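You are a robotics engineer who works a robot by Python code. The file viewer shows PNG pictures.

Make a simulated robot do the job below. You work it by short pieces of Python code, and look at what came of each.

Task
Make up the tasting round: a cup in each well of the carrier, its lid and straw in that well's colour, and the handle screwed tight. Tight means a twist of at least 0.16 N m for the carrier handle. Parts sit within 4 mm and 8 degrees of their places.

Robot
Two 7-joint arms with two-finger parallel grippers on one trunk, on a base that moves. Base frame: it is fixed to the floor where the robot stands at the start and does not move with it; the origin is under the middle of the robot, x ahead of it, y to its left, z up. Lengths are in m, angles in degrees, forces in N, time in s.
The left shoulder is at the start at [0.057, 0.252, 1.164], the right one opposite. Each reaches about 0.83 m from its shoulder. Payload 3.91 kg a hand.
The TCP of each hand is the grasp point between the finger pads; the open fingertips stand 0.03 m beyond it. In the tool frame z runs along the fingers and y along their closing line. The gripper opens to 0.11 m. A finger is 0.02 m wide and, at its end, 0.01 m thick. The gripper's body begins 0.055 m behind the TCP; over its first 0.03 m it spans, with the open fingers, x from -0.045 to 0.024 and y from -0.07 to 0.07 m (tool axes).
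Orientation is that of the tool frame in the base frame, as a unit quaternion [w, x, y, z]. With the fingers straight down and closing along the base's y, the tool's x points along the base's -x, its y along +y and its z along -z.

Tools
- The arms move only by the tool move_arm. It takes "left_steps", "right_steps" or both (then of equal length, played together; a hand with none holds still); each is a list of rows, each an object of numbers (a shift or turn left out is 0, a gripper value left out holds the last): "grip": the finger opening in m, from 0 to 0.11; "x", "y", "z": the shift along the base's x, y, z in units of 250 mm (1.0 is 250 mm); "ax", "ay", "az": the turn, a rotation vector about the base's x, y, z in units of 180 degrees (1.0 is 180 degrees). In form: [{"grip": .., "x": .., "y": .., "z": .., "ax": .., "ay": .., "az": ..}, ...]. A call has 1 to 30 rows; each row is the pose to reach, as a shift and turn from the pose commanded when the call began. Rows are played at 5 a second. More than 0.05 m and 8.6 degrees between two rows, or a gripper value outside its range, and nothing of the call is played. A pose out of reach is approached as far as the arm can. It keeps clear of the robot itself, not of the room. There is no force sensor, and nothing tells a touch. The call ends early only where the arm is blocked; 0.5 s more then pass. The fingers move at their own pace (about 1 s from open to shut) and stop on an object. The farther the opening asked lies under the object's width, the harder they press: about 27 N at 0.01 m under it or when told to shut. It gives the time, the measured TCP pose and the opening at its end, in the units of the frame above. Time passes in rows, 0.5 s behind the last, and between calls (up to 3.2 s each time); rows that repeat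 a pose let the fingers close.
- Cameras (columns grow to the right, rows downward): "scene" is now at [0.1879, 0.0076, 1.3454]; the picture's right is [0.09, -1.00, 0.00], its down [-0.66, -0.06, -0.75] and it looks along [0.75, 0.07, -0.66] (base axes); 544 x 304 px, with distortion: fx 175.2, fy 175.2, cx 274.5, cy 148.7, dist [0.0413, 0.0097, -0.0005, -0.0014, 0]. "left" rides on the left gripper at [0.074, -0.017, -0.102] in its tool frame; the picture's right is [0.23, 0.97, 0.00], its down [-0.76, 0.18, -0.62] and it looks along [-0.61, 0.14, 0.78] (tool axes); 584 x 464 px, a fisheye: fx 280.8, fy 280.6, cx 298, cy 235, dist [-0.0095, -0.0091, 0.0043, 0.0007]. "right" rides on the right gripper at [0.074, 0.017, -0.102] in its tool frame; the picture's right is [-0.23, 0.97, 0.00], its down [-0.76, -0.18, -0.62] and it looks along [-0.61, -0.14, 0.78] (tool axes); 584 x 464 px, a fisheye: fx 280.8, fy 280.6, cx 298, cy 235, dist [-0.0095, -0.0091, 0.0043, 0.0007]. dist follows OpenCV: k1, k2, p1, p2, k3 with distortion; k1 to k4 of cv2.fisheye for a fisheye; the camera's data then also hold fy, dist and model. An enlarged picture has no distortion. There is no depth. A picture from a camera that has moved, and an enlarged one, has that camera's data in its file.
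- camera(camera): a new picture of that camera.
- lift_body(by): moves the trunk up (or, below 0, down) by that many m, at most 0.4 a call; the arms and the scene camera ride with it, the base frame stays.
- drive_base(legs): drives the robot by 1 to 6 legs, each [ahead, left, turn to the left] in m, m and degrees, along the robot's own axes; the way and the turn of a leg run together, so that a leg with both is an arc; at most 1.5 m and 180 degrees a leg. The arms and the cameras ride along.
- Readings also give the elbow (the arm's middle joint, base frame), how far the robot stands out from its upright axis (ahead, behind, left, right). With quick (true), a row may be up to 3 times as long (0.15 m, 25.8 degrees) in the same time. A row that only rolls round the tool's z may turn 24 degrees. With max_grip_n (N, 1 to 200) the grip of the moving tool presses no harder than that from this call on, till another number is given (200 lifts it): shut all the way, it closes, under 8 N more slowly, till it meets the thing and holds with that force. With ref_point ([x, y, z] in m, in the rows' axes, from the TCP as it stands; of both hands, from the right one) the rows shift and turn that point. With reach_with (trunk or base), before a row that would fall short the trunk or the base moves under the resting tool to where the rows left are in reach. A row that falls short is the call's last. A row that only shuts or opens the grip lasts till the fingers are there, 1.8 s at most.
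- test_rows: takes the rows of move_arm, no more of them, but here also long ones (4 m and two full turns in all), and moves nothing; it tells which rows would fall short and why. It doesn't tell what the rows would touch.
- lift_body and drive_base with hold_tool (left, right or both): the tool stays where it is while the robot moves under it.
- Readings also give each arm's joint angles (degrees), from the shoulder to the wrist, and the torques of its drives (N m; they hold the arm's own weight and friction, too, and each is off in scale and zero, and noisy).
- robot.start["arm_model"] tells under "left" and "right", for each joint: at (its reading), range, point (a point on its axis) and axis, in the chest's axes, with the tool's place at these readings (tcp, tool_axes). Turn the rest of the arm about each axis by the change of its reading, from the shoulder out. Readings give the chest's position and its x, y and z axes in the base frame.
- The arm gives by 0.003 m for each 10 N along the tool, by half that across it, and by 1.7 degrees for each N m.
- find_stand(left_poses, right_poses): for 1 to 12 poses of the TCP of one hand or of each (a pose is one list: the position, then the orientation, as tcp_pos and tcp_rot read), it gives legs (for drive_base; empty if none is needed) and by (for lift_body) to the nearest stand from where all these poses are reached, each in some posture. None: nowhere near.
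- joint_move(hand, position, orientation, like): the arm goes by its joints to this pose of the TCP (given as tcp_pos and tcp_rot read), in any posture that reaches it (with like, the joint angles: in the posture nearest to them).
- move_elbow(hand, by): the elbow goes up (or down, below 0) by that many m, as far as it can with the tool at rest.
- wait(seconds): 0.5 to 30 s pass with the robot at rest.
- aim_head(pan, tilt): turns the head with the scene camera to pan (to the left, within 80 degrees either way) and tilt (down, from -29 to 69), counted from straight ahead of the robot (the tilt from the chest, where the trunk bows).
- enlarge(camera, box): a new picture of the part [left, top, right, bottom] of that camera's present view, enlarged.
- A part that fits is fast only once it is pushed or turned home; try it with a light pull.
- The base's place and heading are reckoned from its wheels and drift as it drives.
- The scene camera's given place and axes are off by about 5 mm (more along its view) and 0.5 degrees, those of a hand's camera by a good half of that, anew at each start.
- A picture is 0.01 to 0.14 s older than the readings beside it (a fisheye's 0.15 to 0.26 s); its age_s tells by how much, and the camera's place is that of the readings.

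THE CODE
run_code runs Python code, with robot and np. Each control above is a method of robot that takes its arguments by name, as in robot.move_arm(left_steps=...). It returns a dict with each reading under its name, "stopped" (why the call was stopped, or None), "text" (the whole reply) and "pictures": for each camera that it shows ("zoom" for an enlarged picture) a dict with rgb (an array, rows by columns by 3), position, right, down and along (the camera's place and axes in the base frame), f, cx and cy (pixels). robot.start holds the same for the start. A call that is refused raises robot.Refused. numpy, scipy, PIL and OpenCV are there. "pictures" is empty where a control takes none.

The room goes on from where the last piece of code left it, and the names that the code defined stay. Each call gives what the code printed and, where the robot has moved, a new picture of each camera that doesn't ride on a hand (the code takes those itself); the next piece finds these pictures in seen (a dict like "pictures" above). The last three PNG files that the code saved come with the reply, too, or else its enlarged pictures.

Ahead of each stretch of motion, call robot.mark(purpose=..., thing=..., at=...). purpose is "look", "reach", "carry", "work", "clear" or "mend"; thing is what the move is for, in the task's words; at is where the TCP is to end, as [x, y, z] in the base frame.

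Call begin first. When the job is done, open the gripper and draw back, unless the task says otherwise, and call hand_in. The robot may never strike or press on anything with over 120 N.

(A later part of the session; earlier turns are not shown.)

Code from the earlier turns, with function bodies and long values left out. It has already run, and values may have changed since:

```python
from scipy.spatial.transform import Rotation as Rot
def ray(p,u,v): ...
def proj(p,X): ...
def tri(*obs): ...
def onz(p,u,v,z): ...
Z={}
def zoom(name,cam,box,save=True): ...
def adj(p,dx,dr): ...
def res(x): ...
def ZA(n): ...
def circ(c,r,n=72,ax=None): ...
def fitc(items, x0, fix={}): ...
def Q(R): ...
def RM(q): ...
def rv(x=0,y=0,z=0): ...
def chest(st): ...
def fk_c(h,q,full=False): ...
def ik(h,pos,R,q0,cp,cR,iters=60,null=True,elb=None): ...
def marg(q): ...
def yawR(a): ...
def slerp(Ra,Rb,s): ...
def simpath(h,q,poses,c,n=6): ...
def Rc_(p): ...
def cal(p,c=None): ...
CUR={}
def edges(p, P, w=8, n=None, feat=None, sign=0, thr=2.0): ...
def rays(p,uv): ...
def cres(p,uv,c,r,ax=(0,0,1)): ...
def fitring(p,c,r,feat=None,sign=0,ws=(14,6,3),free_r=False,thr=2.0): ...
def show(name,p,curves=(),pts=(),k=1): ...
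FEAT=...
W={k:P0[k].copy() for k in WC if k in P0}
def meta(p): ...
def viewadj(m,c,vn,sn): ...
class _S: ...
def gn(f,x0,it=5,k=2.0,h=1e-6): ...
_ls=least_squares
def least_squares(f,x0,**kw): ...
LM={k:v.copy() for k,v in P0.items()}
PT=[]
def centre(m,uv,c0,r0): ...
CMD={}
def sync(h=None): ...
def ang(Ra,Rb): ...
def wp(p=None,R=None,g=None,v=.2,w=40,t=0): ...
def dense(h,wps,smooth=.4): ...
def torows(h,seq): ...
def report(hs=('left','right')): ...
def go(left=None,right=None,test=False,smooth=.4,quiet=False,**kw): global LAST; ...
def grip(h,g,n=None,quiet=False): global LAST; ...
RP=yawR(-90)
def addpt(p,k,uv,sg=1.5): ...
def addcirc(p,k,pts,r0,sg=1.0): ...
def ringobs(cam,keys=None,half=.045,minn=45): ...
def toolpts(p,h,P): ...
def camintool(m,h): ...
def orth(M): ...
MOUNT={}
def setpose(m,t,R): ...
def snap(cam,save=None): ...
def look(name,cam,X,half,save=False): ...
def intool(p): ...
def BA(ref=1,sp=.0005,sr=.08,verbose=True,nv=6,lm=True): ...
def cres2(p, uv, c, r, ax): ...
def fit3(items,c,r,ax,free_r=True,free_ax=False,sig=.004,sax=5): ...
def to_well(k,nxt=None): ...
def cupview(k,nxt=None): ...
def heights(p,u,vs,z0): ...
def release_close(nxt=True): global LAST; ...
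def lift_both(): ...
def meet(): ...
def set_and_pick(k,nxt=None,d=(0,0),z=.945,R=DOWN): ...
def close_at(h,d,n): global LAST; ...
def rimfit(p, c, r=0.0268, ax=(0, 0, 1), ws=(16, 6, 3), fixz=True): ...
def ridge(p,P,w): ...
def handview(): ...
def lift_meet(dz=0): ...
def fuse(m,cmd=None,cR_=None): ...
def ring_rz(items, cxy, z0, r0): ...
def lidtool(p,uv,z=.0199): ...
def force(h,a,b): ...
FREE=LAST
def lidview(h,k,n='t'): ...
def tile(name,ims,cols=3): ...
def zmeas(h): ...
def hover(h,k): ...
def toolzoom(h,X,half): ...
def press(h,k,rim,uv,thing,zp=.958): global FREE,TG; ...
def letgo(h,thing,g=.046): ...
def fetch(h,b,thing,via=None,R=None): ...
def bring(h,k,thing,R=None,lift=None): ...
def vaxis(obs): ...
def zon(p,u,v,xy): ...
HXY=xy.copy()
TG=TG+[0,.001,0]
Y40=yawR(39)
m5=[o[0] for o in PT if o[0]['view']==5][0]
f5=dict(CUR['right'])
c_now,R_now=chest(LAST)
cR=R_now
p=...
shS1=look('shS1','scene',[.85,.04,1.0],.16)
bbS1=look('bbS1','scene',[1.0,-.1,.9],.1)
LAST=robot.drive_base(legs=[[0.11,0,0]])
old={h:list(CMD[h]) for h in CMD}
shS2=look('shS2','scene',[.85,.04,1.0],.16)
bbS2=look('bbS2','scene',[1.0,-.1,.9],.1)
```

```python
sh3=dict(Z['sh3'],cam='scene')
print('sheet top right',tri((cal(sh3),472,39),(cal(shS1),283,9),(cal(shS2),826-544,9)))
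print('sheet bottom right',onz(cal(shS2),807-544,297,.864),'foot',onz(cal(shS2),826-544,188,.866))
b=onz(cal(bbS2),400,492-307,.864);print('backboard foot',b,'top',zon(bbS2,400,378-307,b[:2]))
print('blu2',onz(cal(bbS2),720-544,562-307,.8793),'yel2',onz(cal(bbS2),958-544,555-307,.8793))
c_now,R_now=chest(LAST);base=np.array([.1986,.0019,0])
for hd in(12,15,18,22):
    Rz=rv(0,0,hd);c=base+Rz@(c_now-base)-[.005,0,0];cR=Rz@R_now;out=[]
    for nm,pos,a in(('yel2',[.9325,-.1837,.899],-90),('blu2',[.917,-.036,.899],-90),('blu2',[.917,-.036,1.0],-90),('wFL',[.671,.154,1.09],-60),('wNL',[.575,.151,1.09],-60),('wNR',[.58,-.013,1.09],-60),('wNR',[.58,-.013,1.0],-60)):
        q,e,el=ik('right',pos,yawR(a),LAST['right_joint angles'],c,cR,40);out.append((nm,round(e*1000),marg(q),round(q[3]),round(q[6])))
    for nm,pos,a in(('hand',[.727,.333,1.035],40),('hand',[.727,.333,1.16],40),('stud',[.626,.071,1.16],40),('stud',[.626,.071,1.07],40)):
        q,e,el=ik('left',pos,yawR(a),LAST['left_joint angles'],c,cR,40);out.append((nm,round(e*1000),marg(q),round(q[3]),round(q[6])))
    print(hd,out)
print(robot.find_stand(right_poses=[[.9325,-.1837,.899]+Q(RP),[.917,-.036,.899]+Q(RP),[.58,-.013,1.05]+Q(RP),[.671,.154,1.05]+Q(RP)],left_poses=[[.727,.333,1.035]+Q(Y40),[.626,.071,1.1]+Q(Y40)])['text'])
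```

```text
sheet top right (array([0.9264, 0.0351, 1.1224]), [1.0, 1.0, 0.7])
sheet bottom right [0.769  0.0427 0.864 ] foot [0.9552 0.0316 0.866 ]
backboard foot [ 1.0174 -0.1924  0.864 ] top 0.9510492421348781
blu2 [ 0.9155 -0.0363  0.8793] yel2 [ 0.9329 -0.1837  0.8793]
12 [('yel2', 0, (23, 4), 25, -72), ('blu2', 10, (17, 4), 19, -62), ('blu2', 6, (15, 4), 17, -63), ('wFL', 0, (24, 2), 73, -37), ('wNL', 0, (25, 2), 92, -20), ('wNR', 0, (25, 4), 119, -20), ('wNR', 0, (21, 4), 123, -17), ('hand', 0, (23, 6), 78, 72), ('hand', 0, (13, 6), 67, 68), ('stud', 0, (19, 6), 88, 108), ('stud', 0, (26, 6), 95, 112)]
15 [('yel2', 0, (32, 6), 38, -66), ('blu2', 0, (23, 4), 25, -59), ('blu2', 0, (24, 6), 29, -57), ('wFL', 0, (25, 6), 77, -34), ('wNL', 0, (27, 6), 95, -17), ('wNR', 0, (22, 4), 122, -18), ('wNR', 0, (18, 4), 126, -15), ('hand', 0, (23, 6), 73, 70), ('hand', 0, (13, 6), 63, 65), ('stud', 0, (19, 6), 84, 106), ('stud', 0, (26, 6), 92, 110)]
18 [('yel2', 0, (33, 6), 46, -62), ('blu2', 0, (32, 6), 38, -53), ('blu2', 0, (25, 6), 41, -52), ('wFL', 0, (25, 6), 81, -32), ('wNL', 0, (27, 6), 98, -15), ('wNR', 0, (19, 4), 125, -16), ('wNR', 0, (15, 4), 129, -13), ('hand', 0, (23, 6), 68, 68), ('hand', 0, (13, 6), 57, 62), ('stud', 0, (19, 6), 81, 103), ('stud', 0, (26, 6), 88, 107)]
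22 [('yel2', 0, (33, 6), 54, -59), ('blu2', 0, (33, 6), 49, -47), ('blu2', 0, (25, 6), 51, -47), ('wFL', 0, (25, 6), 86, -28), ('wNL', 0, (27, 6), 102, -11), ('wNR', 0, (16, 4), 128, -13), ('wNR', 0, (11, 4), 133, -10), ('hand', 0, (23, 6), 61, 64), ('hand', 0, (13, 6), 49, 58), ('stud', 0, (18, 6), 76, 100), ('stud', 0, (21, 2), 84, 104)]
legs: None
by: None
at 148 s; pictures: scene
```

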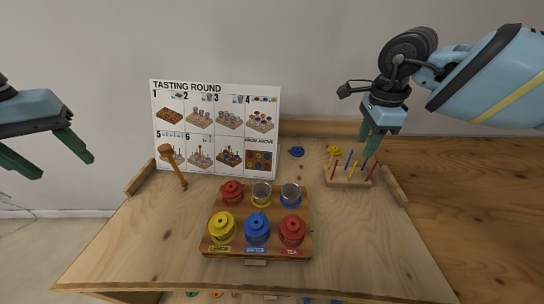

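```python
R270=yawR(90)
for ps in([[.9325,-.1837,.899]+Q(RP)],[[.9155,-.036,.899]+Q(R270)],[[.9325,-.1837,.899]+Q(RP),[.9155,-.036,.899]+Q(R270),[.676,-.01,.97]+Q(RP),[.674,.072,.97]+Q(RP)]):
    print(robot.find_stand(right_poses=ps)['text'].replace('\n',' '))
for x in(.84,.86,.88,.90):
    p=CMD['right'][0];print(x,robot.test_rows(right_steps=[{'x':(x-p[0])/.25,'y':(-.1837-p[1])/.25,'z':(.899-p[2])/.25}])['text'])
    q,e,el=ik('right',[x,-.1837,.899],RP,LAST['right_joint angles'],c_now,R_now,40);print('   mine',round(e*1000),q.round())
```

```text
legs: [[0.0, -0.3, 0.0], [0.0, 0.0, 60.0]] by: -0.1
legs: [[-0.075, 0.0, 0.0], [0.0, 0.0, 60.0]] by: -0.1
legs: [[-0.075, 0.0, 0.0], [0.0, 0.0, 60.0]] by: -0.1
0.84 every row is in reach
   mine 0 [110.  20. -96.  56. -89.  82. -54.]
0.86 every row is in reach
   mine 0 [110.  15. -95.  45. -89.  82. -60.]
0.88 every row is in reach
   mine 0 [109.   8. -93.  31. -90.  83. -68.]
0.9 right hand would fall short: row 1 (row 1: the arm is stretched; short by 0.01 m and 0.0 degrees; the last pose is in reach with the trunk moved by -0.05 m; with reach_with the robot looks for a place from which the rows are in reach)
   mine 12 [108.   3. -88.  19. -93.  84. -74.]
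at 148 s; pictures: scene
```

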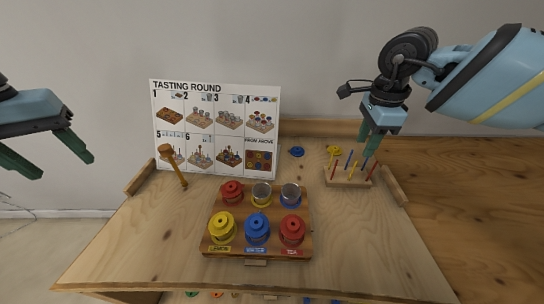

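```python
def trow(h,pos,R):
    p,R0,_=CMD[h];d=(np.array(pos)-p)/.25;w=Rot.from_matrix(R@R0.T).as_rotvec()/np.pi
    return dict(x=float(d[0]),y=float(d[1]),z=float(d[2]),ax=float(w[0]),ay=float(w[1]),az=float(w[2]))
for x in(.905,.91,.92,.9325):
    print(x,robot.test_rows(right_steps=[trow('right',[x,-.1837,.899],RP)])['text'])
print('blu',robot.test_rows(right_steps=[trow('right',[.9155,-.036,.899],RP)])['text'])
def tiltR(yaw,tilt,azi): return Rot.from_rotvec(np.radians(-tilt)*np.array([-np.sin(np.radians(azi)),np.cos(np.radians(azi)),0])).as_matrix()@yawR(yaw)
for tl in(15,18,20,22,25):
    out=[]
    for pos,az in(([.9325,-.1837,.873],5),([.9155,-.036,.873],20)):
        R=tiltR(az-180,tl,az);t=np.array(pos)-R[:,2]*.0293
        q,e,el=ik('right',t,R,[109,8,-93,31,-90,83,20],c_now,R_now,40);out.append((round(e*1000),q.round()))
    print(tl,R[:,2],out)
```

```text
0.905 right hand would fall short: row 1 (row 1: the arm is stretched; short by 0.017 m and 0.0 degrees; the last pose is in reach with the trunk moved by -0.05 m; with reach_with the robot looks for a place from which the rows are in reach)
0.91 right hand would fall short: row 1 (row 1: the arm is stretched; short by 0.023 m and 0.0 degrees; the last pose is in reach with the trunk moved by -0.1 m; with reach_with the robot looks for a place from which the rows are in reach)
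0.92 right hand would fall short: row 1 (row 1: the arm is stretched; short by 0.037 m and 0.0 degrees; the last pose is in reach with the trunk moved by -0.2 m; with reach_with the robot looks for a place from which the rows are in reach)
0.9325 right hand would fall short: row 1 (row 1: the arm is stretched; short by 0.052 m and 0.0 degrees; no clear posture reaches the last pose from here; it does with the base 0.1 m ahead and 0.0 to the left; it does with the tool turned by [0.0, -30.0, 0.0] degrees about the base axes; with reach_with the robot looks for a place from which the rows are in reach)
blu right hand would fall short: row 1 (row 1: the arm is stretched; short by 0.071 m and 0.0 degrees; no clear posture reaches the last pose from here; it does with the base 0.1 m ahead and 0.0 to the left and the trunk moved by -0.15; with reach_with the robot looks for a place from which the rows are in reach)
15 [ 0.2432  0.0885 -0.9659] [(0, array([108.,  10., -90.,  34., -98.,  69.,  20.])), (0, array([107., -13., -85.,  11., -99.,  69.,   4.]))]
18 [ 0.2904  0.1057 -0.9511] [(0, array([ 107.,   14.,  -91.,   42., -100.,   67.,   25.])), (0, array([107.,  -3., -90.,  31., -99.,  66.,  15.]))]
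20 [ 0.3214  0.117  -0.9397] [(0, array([ 107.,   16.,  -91.,   46., -102.,   65.,   28.])), (0, array([ 107.,   -0.,  -91.,   37., -101.,   65.,   19.]))]
22 [ 0.352   0.1281 -0.9272] [(0, array([ 107.,   18.,  -91.,   50., -104.,   63.,   30.])), (0, array([ 107.,    2.,  -91.,   42., -102.,   63.,   22.]))]
25 [ 0.3971  0.1445 -0.9063] [(0, array([ 107.,   20.,  -92.,   55., -108.,   61.,   34.])), (0, array([ 106.,    5.,  -92.,   48., -105.,   60.,   27.]))]
at 148 s; pictures: scene
```

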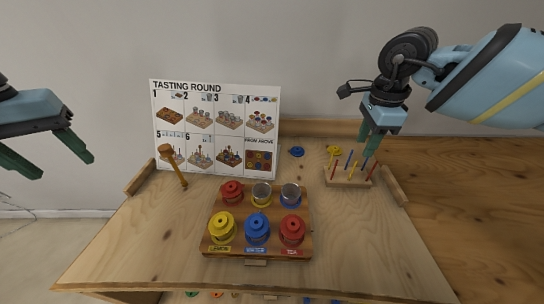

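```python
RES={'left':[],'right':[]}
def trim(h):
    # improves my record of the commanded position from free-air readings
    r=robot.camera(camera=h);p=r['pictures'][h];a,B=MOUNT[h];tc=p['position']-Rc_(p)@B.T@a
    Rm=orth(Rc_(p)@B.T+RM(LAST[h+'_tcp_rot']))
    RES[h].append(np.r_[(tc+LAST[h+'_tcp_pos'])/2-CMD[h][0],Rot.from_matrix(Rm@CMD[h][1].T).as_rotvec()])
    n=len(RES[h]);d=RES[h][-1]/min(n,8);CMD[h][0]=CMD[h][0]+d[:3];CMD[h][1]=Rot.from_rotvec(d[3:]).as_matrix()@CMD[h][1];print('trim',h,(d[:3]*1000).round(1),np.degrees(d[3:]).round(2))
trim('right');trim('left')
def tiltgrasp(b,tl,az):
    R=tiltR(az-180,tl,az);f=np.array([np.cos(np.radians(az)),np.sin(np.radians(az)),0])
    tip=np.r_[b[:2],.8698+.0097*np.sin(np.radians(tl))]+.004*f;return tip-.0293*R[:,2],R
y2=LM['yel2'];T2,RT=tiltgrasp(y2,18,5);print(T2)
robot.mark(purpose='reach',thing='yellow lid',at=[float(v) for v in T2])
go(right=[wp([.885,T2[1],1.045],slerp(RP,RT,.85),v=.15),wp([T2[0],T2[1],1.0],RT,v=.12),wp(T2+[0,0,.035],v=.1)])
trim('right')
for c_ in('scene','right'):snap(c_)
tile('t',[show(None,look('lid','right',y2-[0,0,.005],.04),[y2[None]]),show(None,CUR['right']),show(None,look('a','scene',[.87,-.18,.97],.12))])
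```

```text
trim right [-0.4  0.1  0. ] [-0.01 -0.    0.05]
trim left [-0.9 -0.5  0.2] [-0.08  0.    0.03]
[ 0.9275 -0.1841  0.9007]
17 rows
t 152.0 stopped None
right [ 0.9258 -0.1836  0.935 ] err mm [-1.7  0.5 -0.7] deg [ 0.16 -0.18 -0.1 ] w 0.0457 
   q [107.7, 14.4, -83.0, 43.2, -105.7, 72.3, 24.3] tq [16.61, 0.25, 6.89, 1.22, -0.15, -0.38, -0.07] el [0.5813, -0.304, 1.1236]
trim right [-0.6 -0.1 -0.4] [ 0.03 -0.08 -0.05]
at 152 s; pictures: scene, t.png
```

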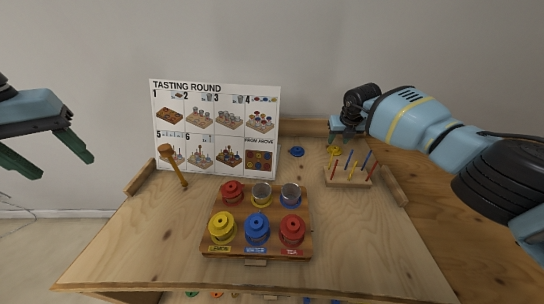

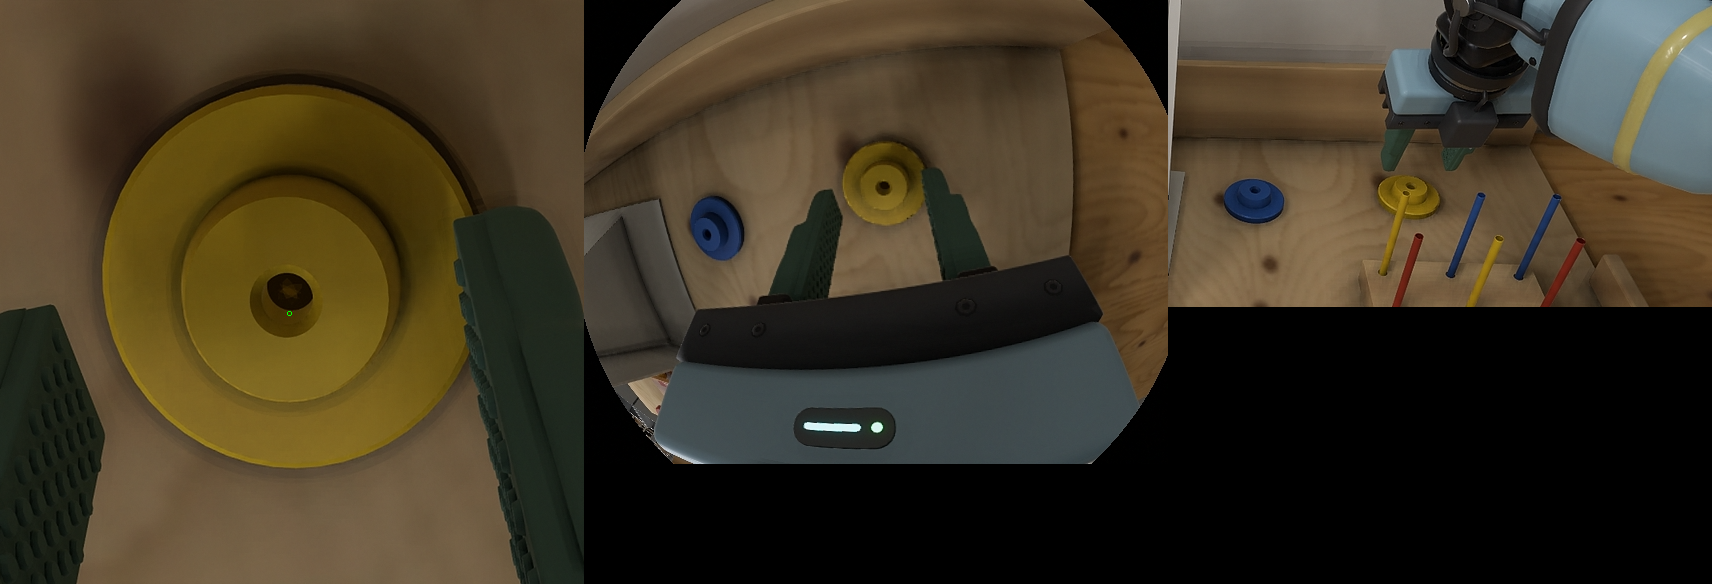

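```python
y2=onz(cal(Z['lid']),286,301,.8793);print(y2)
pb=look('blu2_r','right',[.9155,-.0363,.8793],.04);zs=zoom('stand','right',[0,150,150,380],False)
T2,RT=tiltgrasp(y2,18,5)
go(right=[wp(T2+[0,0,.012],g=.044,v=.06),wp(T2,v=.03)]);trim('right')
grip('right',0,20);assert .026<LAST['right_width']<.032
for c_ in('scene','right'):snap(c_)
t,R=CUR['right']['tool'];KT=R.T@(y2-t);UP=R.T@np.array([0,0,1.]);print(KT,UP)
tile('t',[show(None,look('ah','right',y2,.035),[y2[None]]),show(None,pb,[np.array([[.9155,-.0363,.8793]])]),show(None,zs)])
```

```text
[ 0.9344 -0.1834  0.8793]
6 rows
t 153.5 stopped None
right [ 0.9292 -0.1859  0.9003] err mm [-0.2 -2.1 -0.4] deg [ 0.24 -0.09 -0.03] w 0.0438 
   q [105.0, 12.5, -83.3, 38.8, -106.1, 68.8, 22.4] tq [16.24, 1.09, 6.04, 1.77, -0.21, -0.22, 0.01] el [0.5834, -0.2955, 1.1098]
trim right [-0.1 -0.6 -0.1] [ 0.04 -0.01 -0.  ]
t 154.8 stopped None
right [ 0.9291 -0.186   0.9003] err mm [-0.1 -1.6 -0.3] deg [ 0.07 -0.22  0.07] w 0.0297 
   q [105.0, 12.5, -83.4, 38.9, -106.2, 68.8, 22.4] tq [15.42, 0.97, 5.59, 1.77, -0.01, -0.12, 0.0] el [0.5834, -0.2955, 1.1098]
[-0.0016 -0.0008  0.0217] [ 0.312  -0.001  -0.9501]
at 155 s; pictures: scene, t.png
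```

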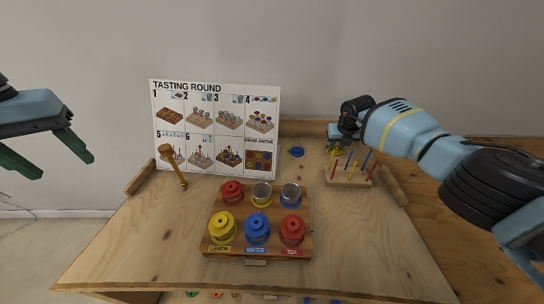

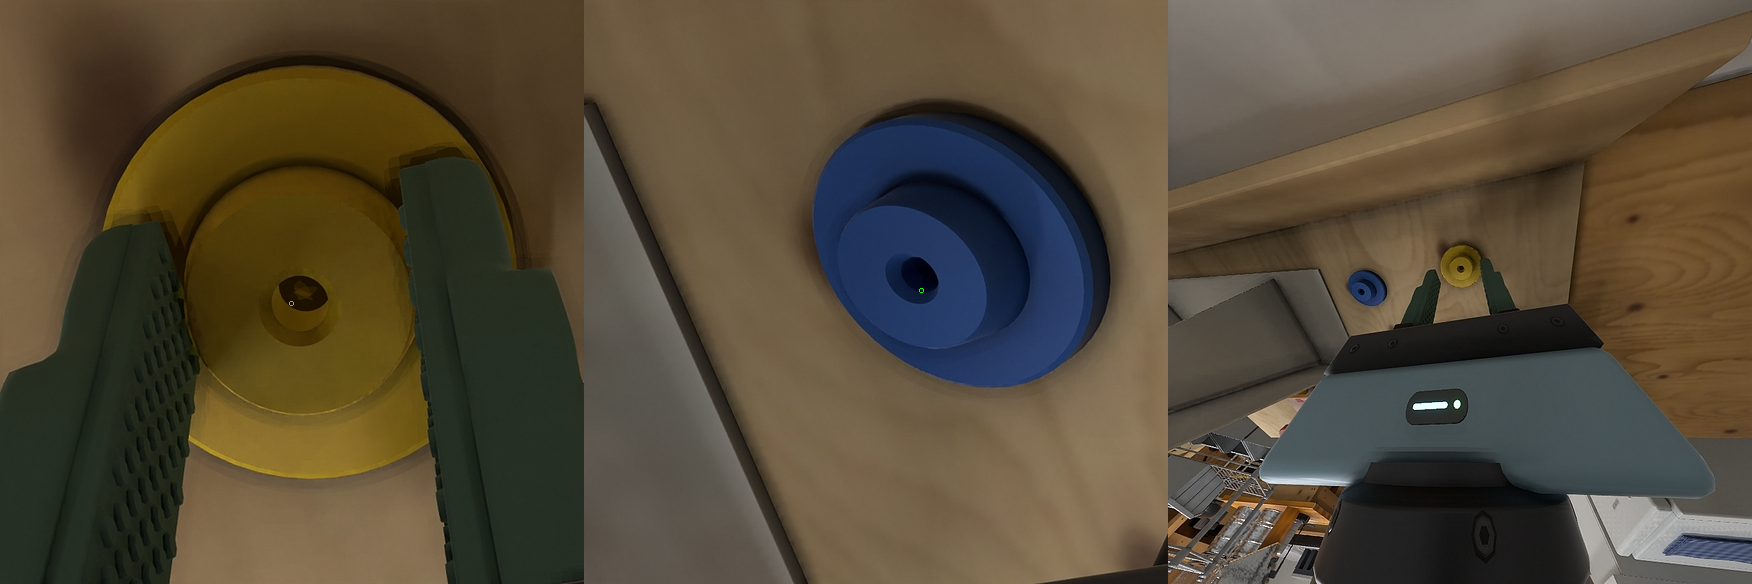

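```python
def planept(p,uv,P0,n):
    o,d=ray(cal(intool(p)),*uv);return o+d*((P0-o)@n)/(d@n)
KT=planept(Z['ah'],(300,309),KT,UP);print(KT)
B2=onz(cal(pb),912-584,279,.8793);print('blu2',B2)
w=W['wFM'];c=CMD['right'][0];off=-(RT@KT)
robot.mark(purpose='carry',thing='yellow lid',at=[float(v) for v in np.r_[w[:2],.9473]+off])
go(right=[wp(c+[0,0,.025],v=.06),wp([c[0]-.005,c[1]+.015,1.035],v=.15),wp([.74,-.04,1.035],v=.2),wp(np.r_[w[0]-.01,w[1]-.05,.99]+off,v=.15)]);trim('right')
for c_ in('scene','right'):snap(c_)
def hover2(h,k):
    c0=np.r_[W[k][:2],.935];p=look('al',h,c0,.04);c,uv=rimfit(p,c0,ws=(18,7,3));print('rim',((c-c0)*1000).round(1),len(uv))
    ps=look('as','scene',c0,.04);c2,uv2=rimfit(ps,c0,ws=(14,6,3));print('rim scene',((c2-c0)*1000).round(1),len(uv2))
    t,R=CUR[h]['tool'];q=look('ah',h,t+R@KT,.035)
    tile('t',[show(None,p,[],[uv]),show(None,intool(q),[KT[None]]+[x[None] for x in circ(KT-.0105*UP,.0287,16,UP)]),show(None,ps,[],[uv2])]);return c
rim=hover2('right','wFM')
```

```text
[-0.0026  0.0001  0.0214]
blu2 [ 0.9179 -0.0353  0.8793]
17 rows
t 158.6 stopped None
right [0.6597 0.0207 1.01  ] err mm [ 0.2 -1.3 -1.2] deg [-0.05  0.36 -0.06] w 0.0297 
   q [114.0, 11.5, -84.3, 104.7, -106.8, 94.7, 86.4] tq [12.56, 0.16, 10.63, 0.82, -0.33, 0.08, 0.03] el [0.5875, -0.2923, 1.1598]
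trim right [ 0.  -0.3 -0.3] [-0.02  0.09 -0.02]
rim [-0.   1.2  0. ] 40
rim scene [ 0.3 -0.7  0. ] 67
at 159 s; pictures: scene, t.png
```

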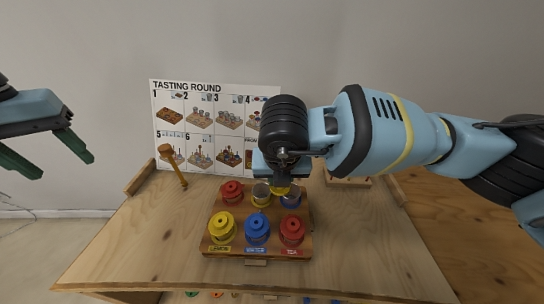

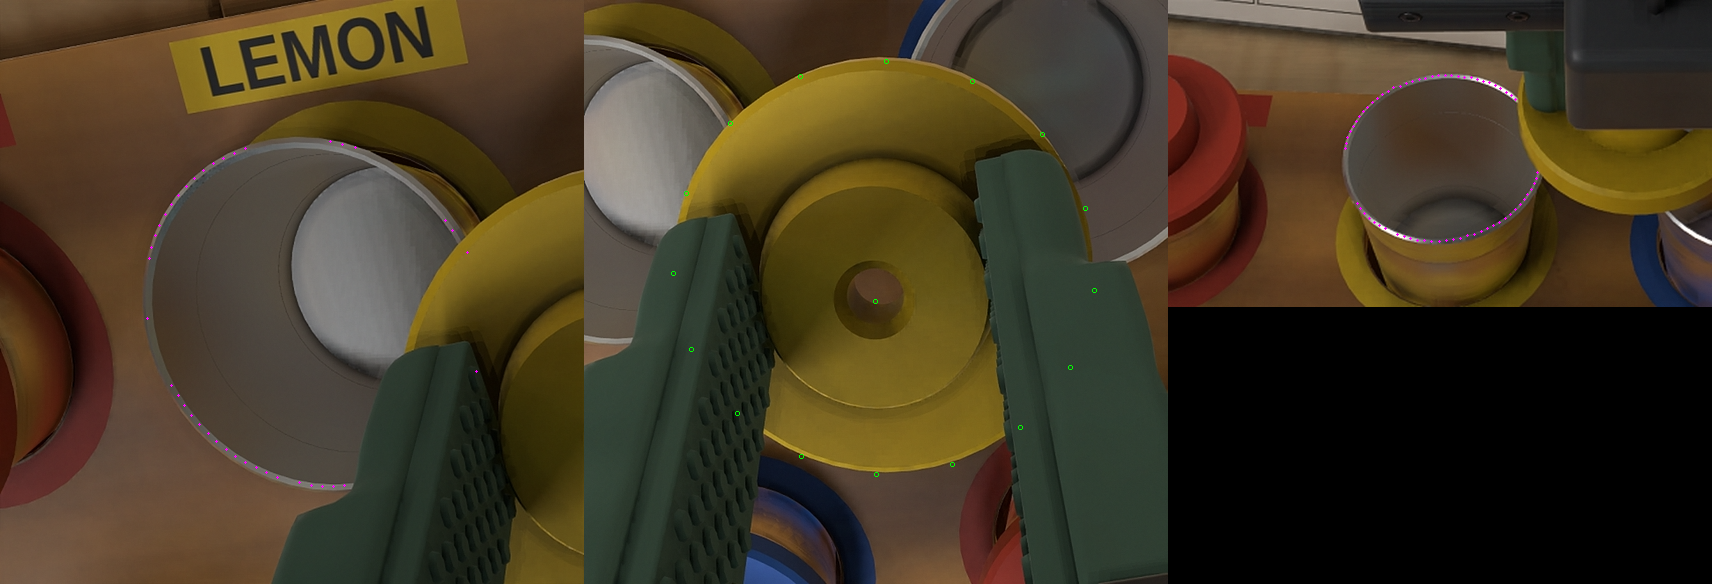

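```python
def rimouter(p,c,r=.0268):
    c=np.array(c,float);q=cal(p)
    for w in(7,4):
        uv=edges(p,circ(c,r,120),w,thr=3)
        s=_ls(lambda x:cres(q,uv,[x[0],x[1],c[2]],r)*1000,c[:2],loss='cauchy',f_scale=.1,x_scale=.001);c[:2]=s.x
    ok=np.abs(s.fun)<.25;return c,uv[ok]
c,uv=rimouter(Z['al'],rim);print((c-np.r_[W['wFM'][:2],.935])*1000,len(uv))
print(centre(meta(Z['al']),uv,c,.0268)[:2]);print(fit3([(Z['al'],uv)],c,.0268,(0,0,1.),free_r=False))
show('a',Z['al'],[],[uv]);rim2=c
```

```text
[-0.2156  1.247   0.    ] 71
(array([0.6734, 0.0735, 0.935 ]), np.float64(0.026819900248131))
(array([0.6735, 0.0734, 0.9352]), 0.0268, array([0., 0., 1.]), 0.4342896281378754)
at 159 s; pictures: a.png
```

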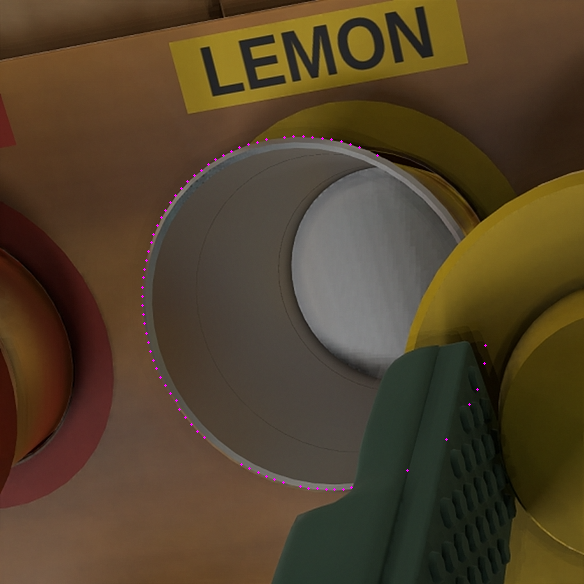

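```python
def press2(h,k,rim,thing):
    global FREE,TG
    t,R=CUR[h]['tool'];TG=CMD[h][0]+(np.r_[rim[:2],.9474]-(t+R@KT));FREE=LAST;print('seat',TG)
    f=R[:,2]*[1,1,0];robot.mark(purpose='work',thing=thing,at=[float(v) for v in TG]);ims=[];sc=[]
    go(**{h:[wp(TG+[0,0,.025],v=.09),wp(TG+[0,0,.006],v=.035),wp(TG+[0,0,0],v=.018),wp(TG+[0,0,-.009]+.004*f,v=.018)]},quiet=True)
    for z in(None,.0042):
        if z:go(**{h:[wp(TG+[0,0,z],v=.025)]},smooth=.2,quiet=True)
        print(z,np.array(zmeas(h))-TG[2],force(h,FREE,LAST).round(1),LAST[h+'_width'])
        p=toolzoom(h,KT-.015*UP,.042);ims.append(show(None,intool(p),[KT[None]]))
        snap('scene');sc.append(show(None,look('as','scene',np.r_[W[k][:2],.925],.035)))
    tile('t',ims+sc,2)
press2('right','wFM',rim2-[0,.0003,0],'yellow lid')
```

```text
seat [0.6693 0.0732 0.9688]
None [0.0042 0.0031 0.0039] [ 0.2 -4.2 26.1] 0.0298
0.0042 [0.006  0.0048 0.0048] [ 0.6 -1.   1.9] 0.0297
at 162 s; pictures: scene, t.png
```

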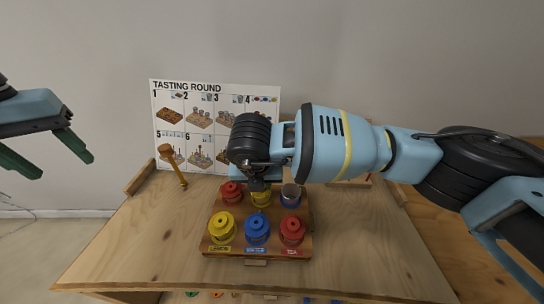

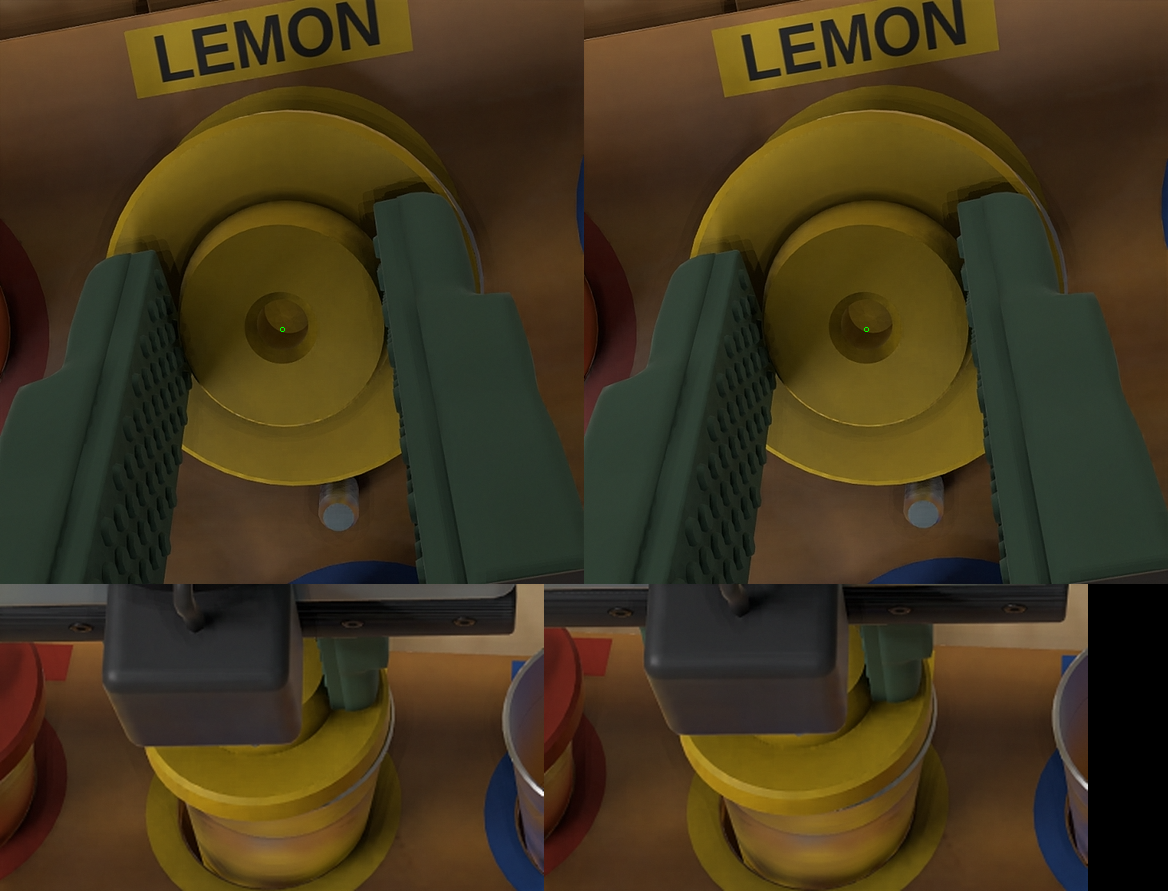

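```python
report(['right'])
snap('right');snap('scene');t,R=CUR['right']['tool'];print('tool',t,'cmd',CMD['right'][0],'lid',t+R@KT)
p=look('m1','right',np.r_[W['wFM'][:2],.92],.045);ps=look('m2','scene',np.r_[W['wFM'][:2],.92],.04)
dots=lambda C:[x[None] for x in C]
cur=dots(circ(W['wFM'],.0311,24))+dots(circ(np.r_[rim2[:2],.935],.0268,24))+[LM['stud'][None]]
tile('t',[show(None,p,cur),show(None,ps,cur,k=2)])
```

```text
t 162.3 stopped None
right [0.6697 0.0738 0.9748] err mm [0.4 0.6 1.8] deg [-0.13  0.15 -0.06] w 0.0297 
   q [111.2, 2.5, -87.5, 94.1, -111.0, 91.4, 85.5] tq [11.64, 0.41, 10.2, 1.25, -0.1, -0.17, 0.06] el [0.5917, -0.2363, 1.1405]
tool [0.6695 0.0733 0.9733] cmd [0.6693 0.0732 0.973 ] lid [0.6737 0.0735 0.9521]
at 162 s; pictures: t.png
```

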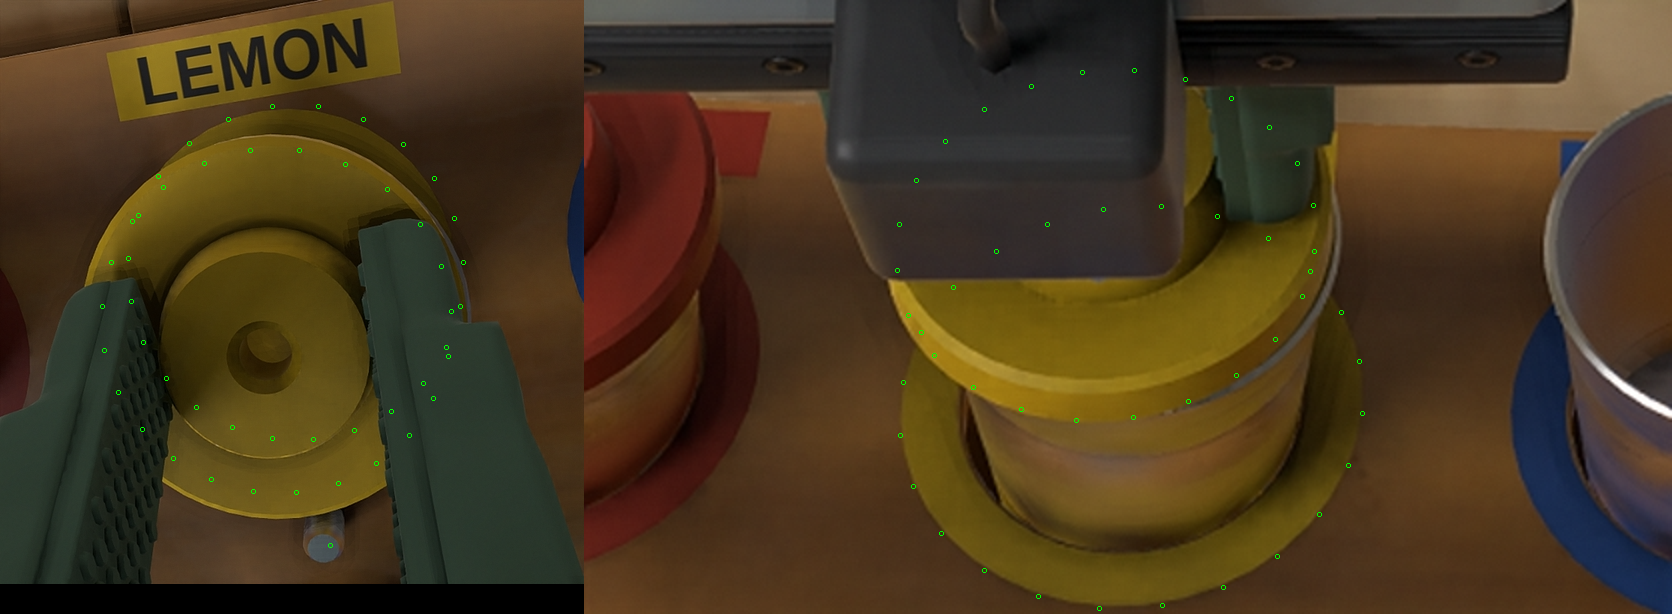

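```python
robot.mark(purpose='mend',thing='yellow lid',at=[float(v) for v in TG])
go(right=[wp(TG+[0,0,.022],v=.04)]);trim('right')
snap('right');snap('scene');t,R=CUR['right']['tool'];lidc=t+R@KT;print('lid',lidc)
p=look('m1','right',np.r_[W['wFM'][:2],.92],.045);ps=look('m2','scene',np.r_[W['wFM'][:2],.935],.036)
c2,uv2=rimfit(ps,np.r_[W['wFM'][:2],.935],ws=(14,6,3));print('rim scene',(c2-np.r_[W['wFM'][:2],.935])*1000,len(uv2))
tile('t',[show(None,p,dots(circ(W['wFM'],.0311,24))+[LM['stud'][None]]),show(None,ps,dots(circ(W['wFM'],.0311,24))+dots(circ(lidc-[0,0,.0152],.0289,24)),[uv2],k=2)])
```

```text
5 rows
t 163.6 stopped None
right [0.6685 0.0727 0.9929] err mm [-0.8 -0.5  2.1] deg [-0.02  0.27 -0.05] w 0.0297 
   q [113.0, 2.7, -86.6, 94.4, -108.9, 92.2, 85.6] tq [12.74, -0.04, 10.5, 0.74, -0.37, 0.02, -0.05] el [0.5891, -0.2371, 1.1536]
trim right [-0.1 -0.1  0.3] [-0.01  0.05 -0.01]
lid [0.6733 0.0732 0.9702]
rim scene [ 0.0649 -0.2528  0.    ] 46
at 164 s; pictures: scene, t.png
```

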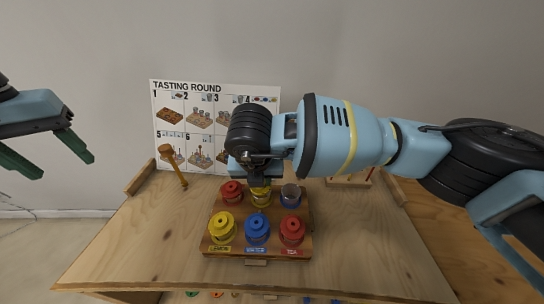

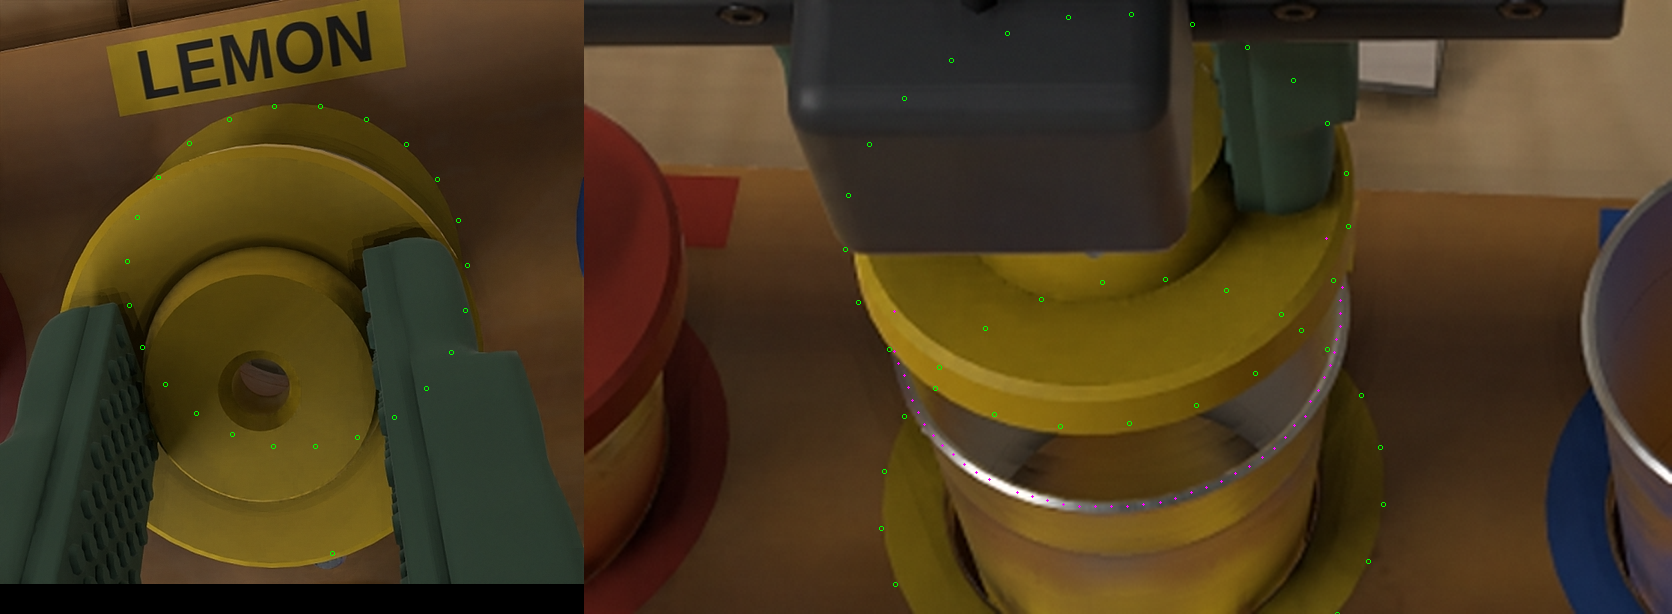

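```python
def discfit(p,c,feat=None,r=.0289):
    c=np.array(c,float);q=cal(p)
    for w in(10,4):
        uv=edges(p,circ(c,r,120),w,thr=3,feat=feat,sign=-1 if feat else 0)
        s=_ls(lambda x:cres(q,uv,[x[0],x[1],c[2]],x[2])*1000,[c[0],c[1],r],loss='cauchy',f_scale=.1,x_scale=.001);c[:2]=s.x[:2];r=s.x[2]
    ok=np.abs(s.fun)<.25;return c,r,uv[ok]
lum=lambda a:a[...,0]+a[...,1]-1.2*a[...,2]
cd,rd,uvd=discfit(p,lidc-[0,0,.0115],lum);print('disc',cd,rd,len(uvd))
print('hole',onz(cal(p),260,391,lidc[2]))
print('ring',centre(meta(p),np.array([(290,103),(230,115),(180,149),(155,175),(350,112),(400,141),(435,183),(455,225)],float),W['wFM'],.0311)[:2])
q=cal(ps);k2=lambda L:(np.array(L,float)-[584,0]+.5)/2-.5
print('scene lid bottom',fitc([(q,k2([(1100,435),(1000,422),(920,380),(1200,412),(1280,360),(1335,295)]))],[.673,.073,.955,.0289],{2:lidc[2]-.0152}))
print('scene lid bottom free z',fitc([(q,k2([(1100,435),(1000,422),(920,380),(1200,412),(1280,360),(1335,295),(854,255),(1355,170)]))],[.673,.073,.955,.0289],{3:.0289}))
cw=fitring(ps,W['wFM'],.0312,feat=FEAT['y'],sign=-1,ws=(6,3),thr=1.);print('scene ring',cw[0],len(cw[2]),'W',W['wFM'],'rim',c2)
show('a',p,[],[uvd])
```

```text
disc [0.6732 0.0733 0.9587] 0.02883754217387055 70
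hole [0.6735 0.0733 0.9702]
ring (array([0.6747, 0.0729, 0.8987]), np.float64(0.030568776590314515))
scene lid bottom (array([0.6723, 0.0727, 0.955 , 0.0288]), 0.29)
scene lid bottom free z (array([0.6722, 0.0723, 0.9556, 0.0289]), 0.49)
scene ring [0.6737 0.0723 0.8987] 34 W [0.6737 0.0723 0.8987] rim [0.6737 0.072  0.935 ]
at 164 s; pictures: a.png
```

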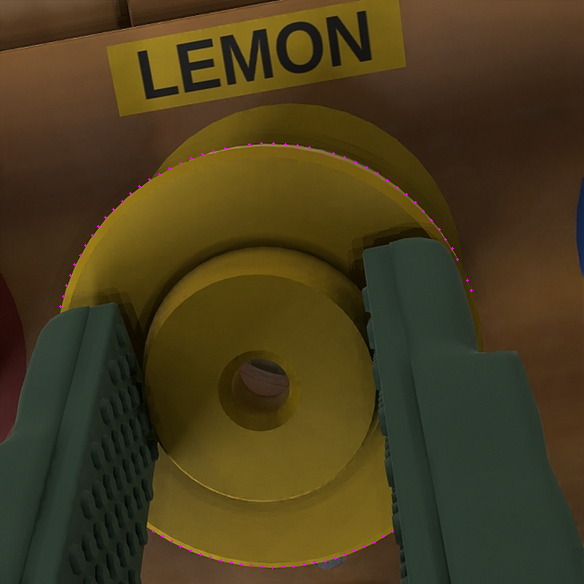

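```python
TG=np.r_[CMD['right'][0][:2]+[.0012,-.0006],TG[2]+.0003];FREE=LAST
go(right=[wp(TG+[0,0,.014],v=.03),wp(TG+[0,0,-.0005],v=.02)])
print(np.array(zmeas('right'))-TG[2],force('right',FREE,LAST).round(1))
def seatview(k):
    p=toolzoom('right',KT-.015*UP,.042);snap('scene');tile('t',[show(None,intool(p),[KT[None]]),show(None,look('as','scene',np.r_[W[k][:2],.925],.035),k=2)])
seatview('wFM')
```

```text
7 rows
t 165.2 stopped None
right [0.6706 0.0724 0.9711] err mm [ 0.2 -0.1  2.5] deg [-0.01  0.11 -0.04] w 0.0297 
   q [111.1, 2.8, -88.3, 94.2, -111.0, 90.4, 85.7] tq [11.55, 0.39, 9.56, 0.67, -0.15, 0.12, -0.07] el [0.5871, -0.2435, 1.1448]
[0.002  0.0012 0.0019] [0.2 0.6 2.7]
at 165 s; pictures: scene, t.png
```

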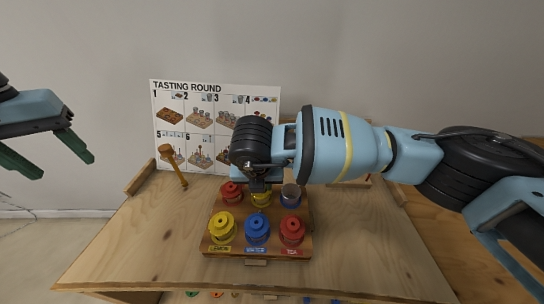

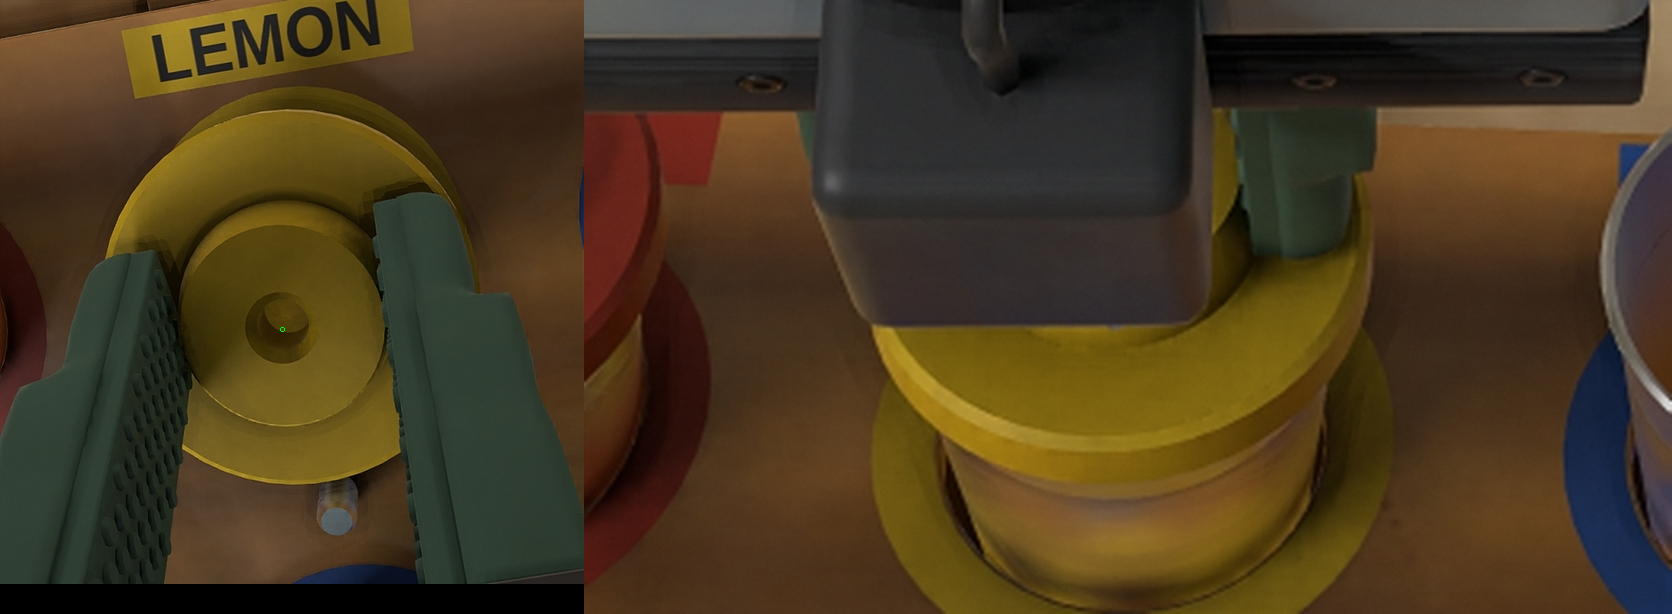

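```python
def press3(h,k):
    f=CMD[h][1][:,2]*[1,1,0];ims=[];sc=[]
    for z in(TG+[0,0,-.0095]+.004*f,TG+[0,0,.0045]):
        go(**{h:[wp(z,v=.02)]},smooth=.2,quiet=True)
        print(np.array(zmeas(h))-TG[2],force(h,FREE,LAST).round(1),LAST[h+'_width'])
        p=toolzoom(h,KT-.015*UP,.042);ims.append(show(None,intool(p),[KT[None]]))
        snap('scene');sc.append(show(None,look('as','scene',np.r_[W[k][:2],.92],.03)))
    tile('t',ims+sc,2)
robot.mark(purpose='work',thing='yellow lid',at=[float(v) for v in TG])
press3('right','wFM')
```

```text
[ 0.0004 -0.0002  0.    ] [-2.  -2.5 22.2] 0.0297
[0.0041 0.0044 0.004 ] [ 0.3  0.1 -0.3] 0.0297
at 167 s; pictures: scene, t.png
```

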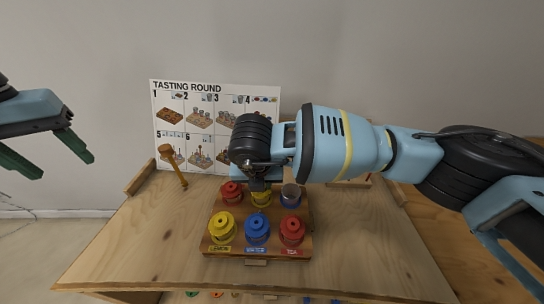

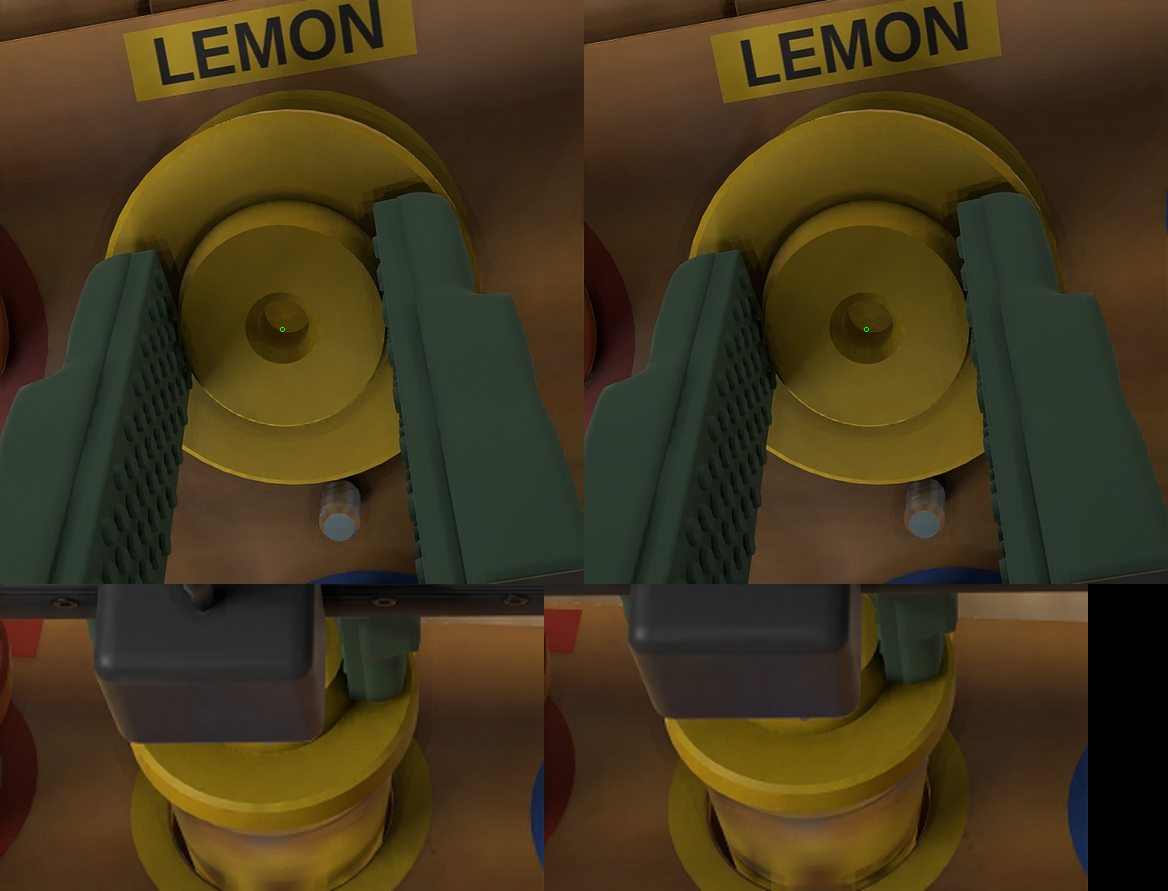

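```python
def boxpts(lo,hi,n=(4,9,4)):
    g=np.meshgrid(*[np.linspace(a,b,k) for a,b,k in zip(lo,hi,n)]);return np.stack([x.ravel() for x in g],1)
def handpts(h,g=.046):
    s=-1 if h=='left' else 1;t=np.linspace(0,2*np.pi,16,endpoint=False)
    P=[boxpts([-.028,-.076,-.125],[.028,.076,-.055]),boxpts([-.046,-.018,-.095],[-.02,.018,-.055],(2,3,3)),boxpts([.054,s*.017-.02,-.125],[.096,s*.017+.02,-.08],(3,3,3)),
       boxpts([-.011,-g/2-.02,-.055],[.011,g/2+.02,.008],(2,2,4)),boxpts([-.01,-g/2-.011,.008],[.01,g/2+.011,.0295],(2,2,2))]
    for z,r in((-.13,.042),(-.16,.048),(-.19,.06),(-.22,.05)):P.append(np.stack([r*np.cos(t),r*np.sin(t),np.full(16,z)],1))
    return np.vstack(P)
def d_sheet(P):
    n=np.array([-(1.122-.864),0,.926-.769]);n/=np.linalg.norm(n)
    dn=(P-[.769,0,.864])@n;dy=.032-P[:,1];dx=P[:,0]-.957;dz=P[:,2]-1.124
    a=np.maximum(np.maximum(dn,dx),dz);return np.hypot(np.maximum(a,0),np.maximum(dy,0))
STR={k:np.array(v) for k,v in dict(NL=[.767,-.1403],NM=[.7685,-.1951],NR=[.770,-.25],FL=[.812,-.139],FM=[.8135,-.1938],FR=[.815,-.2485]).items()}
def d_rod(P,xy,top,r):return np.hypot(np.maximum(np.linalg.norm(P[:,:2]-xy,axis=1)-r,0),np.maximum(P[:,2]-top,0))
def clear(h,wps,extra=None,g=.046):
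    H=handpts(h,g);out={}
    if extra is not None:H=np.vstack([H,extra])
    for i,(p,R,_) in enumerate(dense(h,wps)):
        P=p+H@R.T
        for k,d in [('sheet',d_sheet(P)),('handle',d_rod(P,HXY,1.032,.017))]+[('s'+k,d_rod(P,v,.977,.003)) for k,v in STR.items()]:
            out[k]=min(out.get(k,(9,0)),(round(float(d.min()),3),i))
    return {k:v for k,v in out.items() if v[0]<.06}
def letgo2(h,thing,g=.046):
    robot.mark(purpose='clear',thing=thing,at=[float(TG[0]),float(TG[1]),1.02])
    go(**{h:[wp(TG+[0,0,.0002],v=.02)]},smooth=.2,quiet=True);grip(h,g,quiet=True)
letgo2('right','yellow lid')
T2,RT=tiltgrasp(B2,21,48);c=CMD['right'][0];print(T2)
path=[wp(c+[0,0,.02],v=.08),wp([c[0]+.01,c[1]-.02,1.025],v=.15),wp([.80,-.045,1.03],RT,v=.18),wp([T2[0]-.015,T2[1]-.004,1.0],v=.15),wp(T2+[0,0,.06],v=.1),wp(T2+[0,0,.035],v=.08)]
print(clear('right',path+[wp(T2)]));go(right=path+[wp(T2)],test=True)
```

```text
[ 0.9136 -0.0401  0.9006]
{'sheet': (0.016, 16)}
19 rows: every row is in reach
at 169 s; pictures: scene
```

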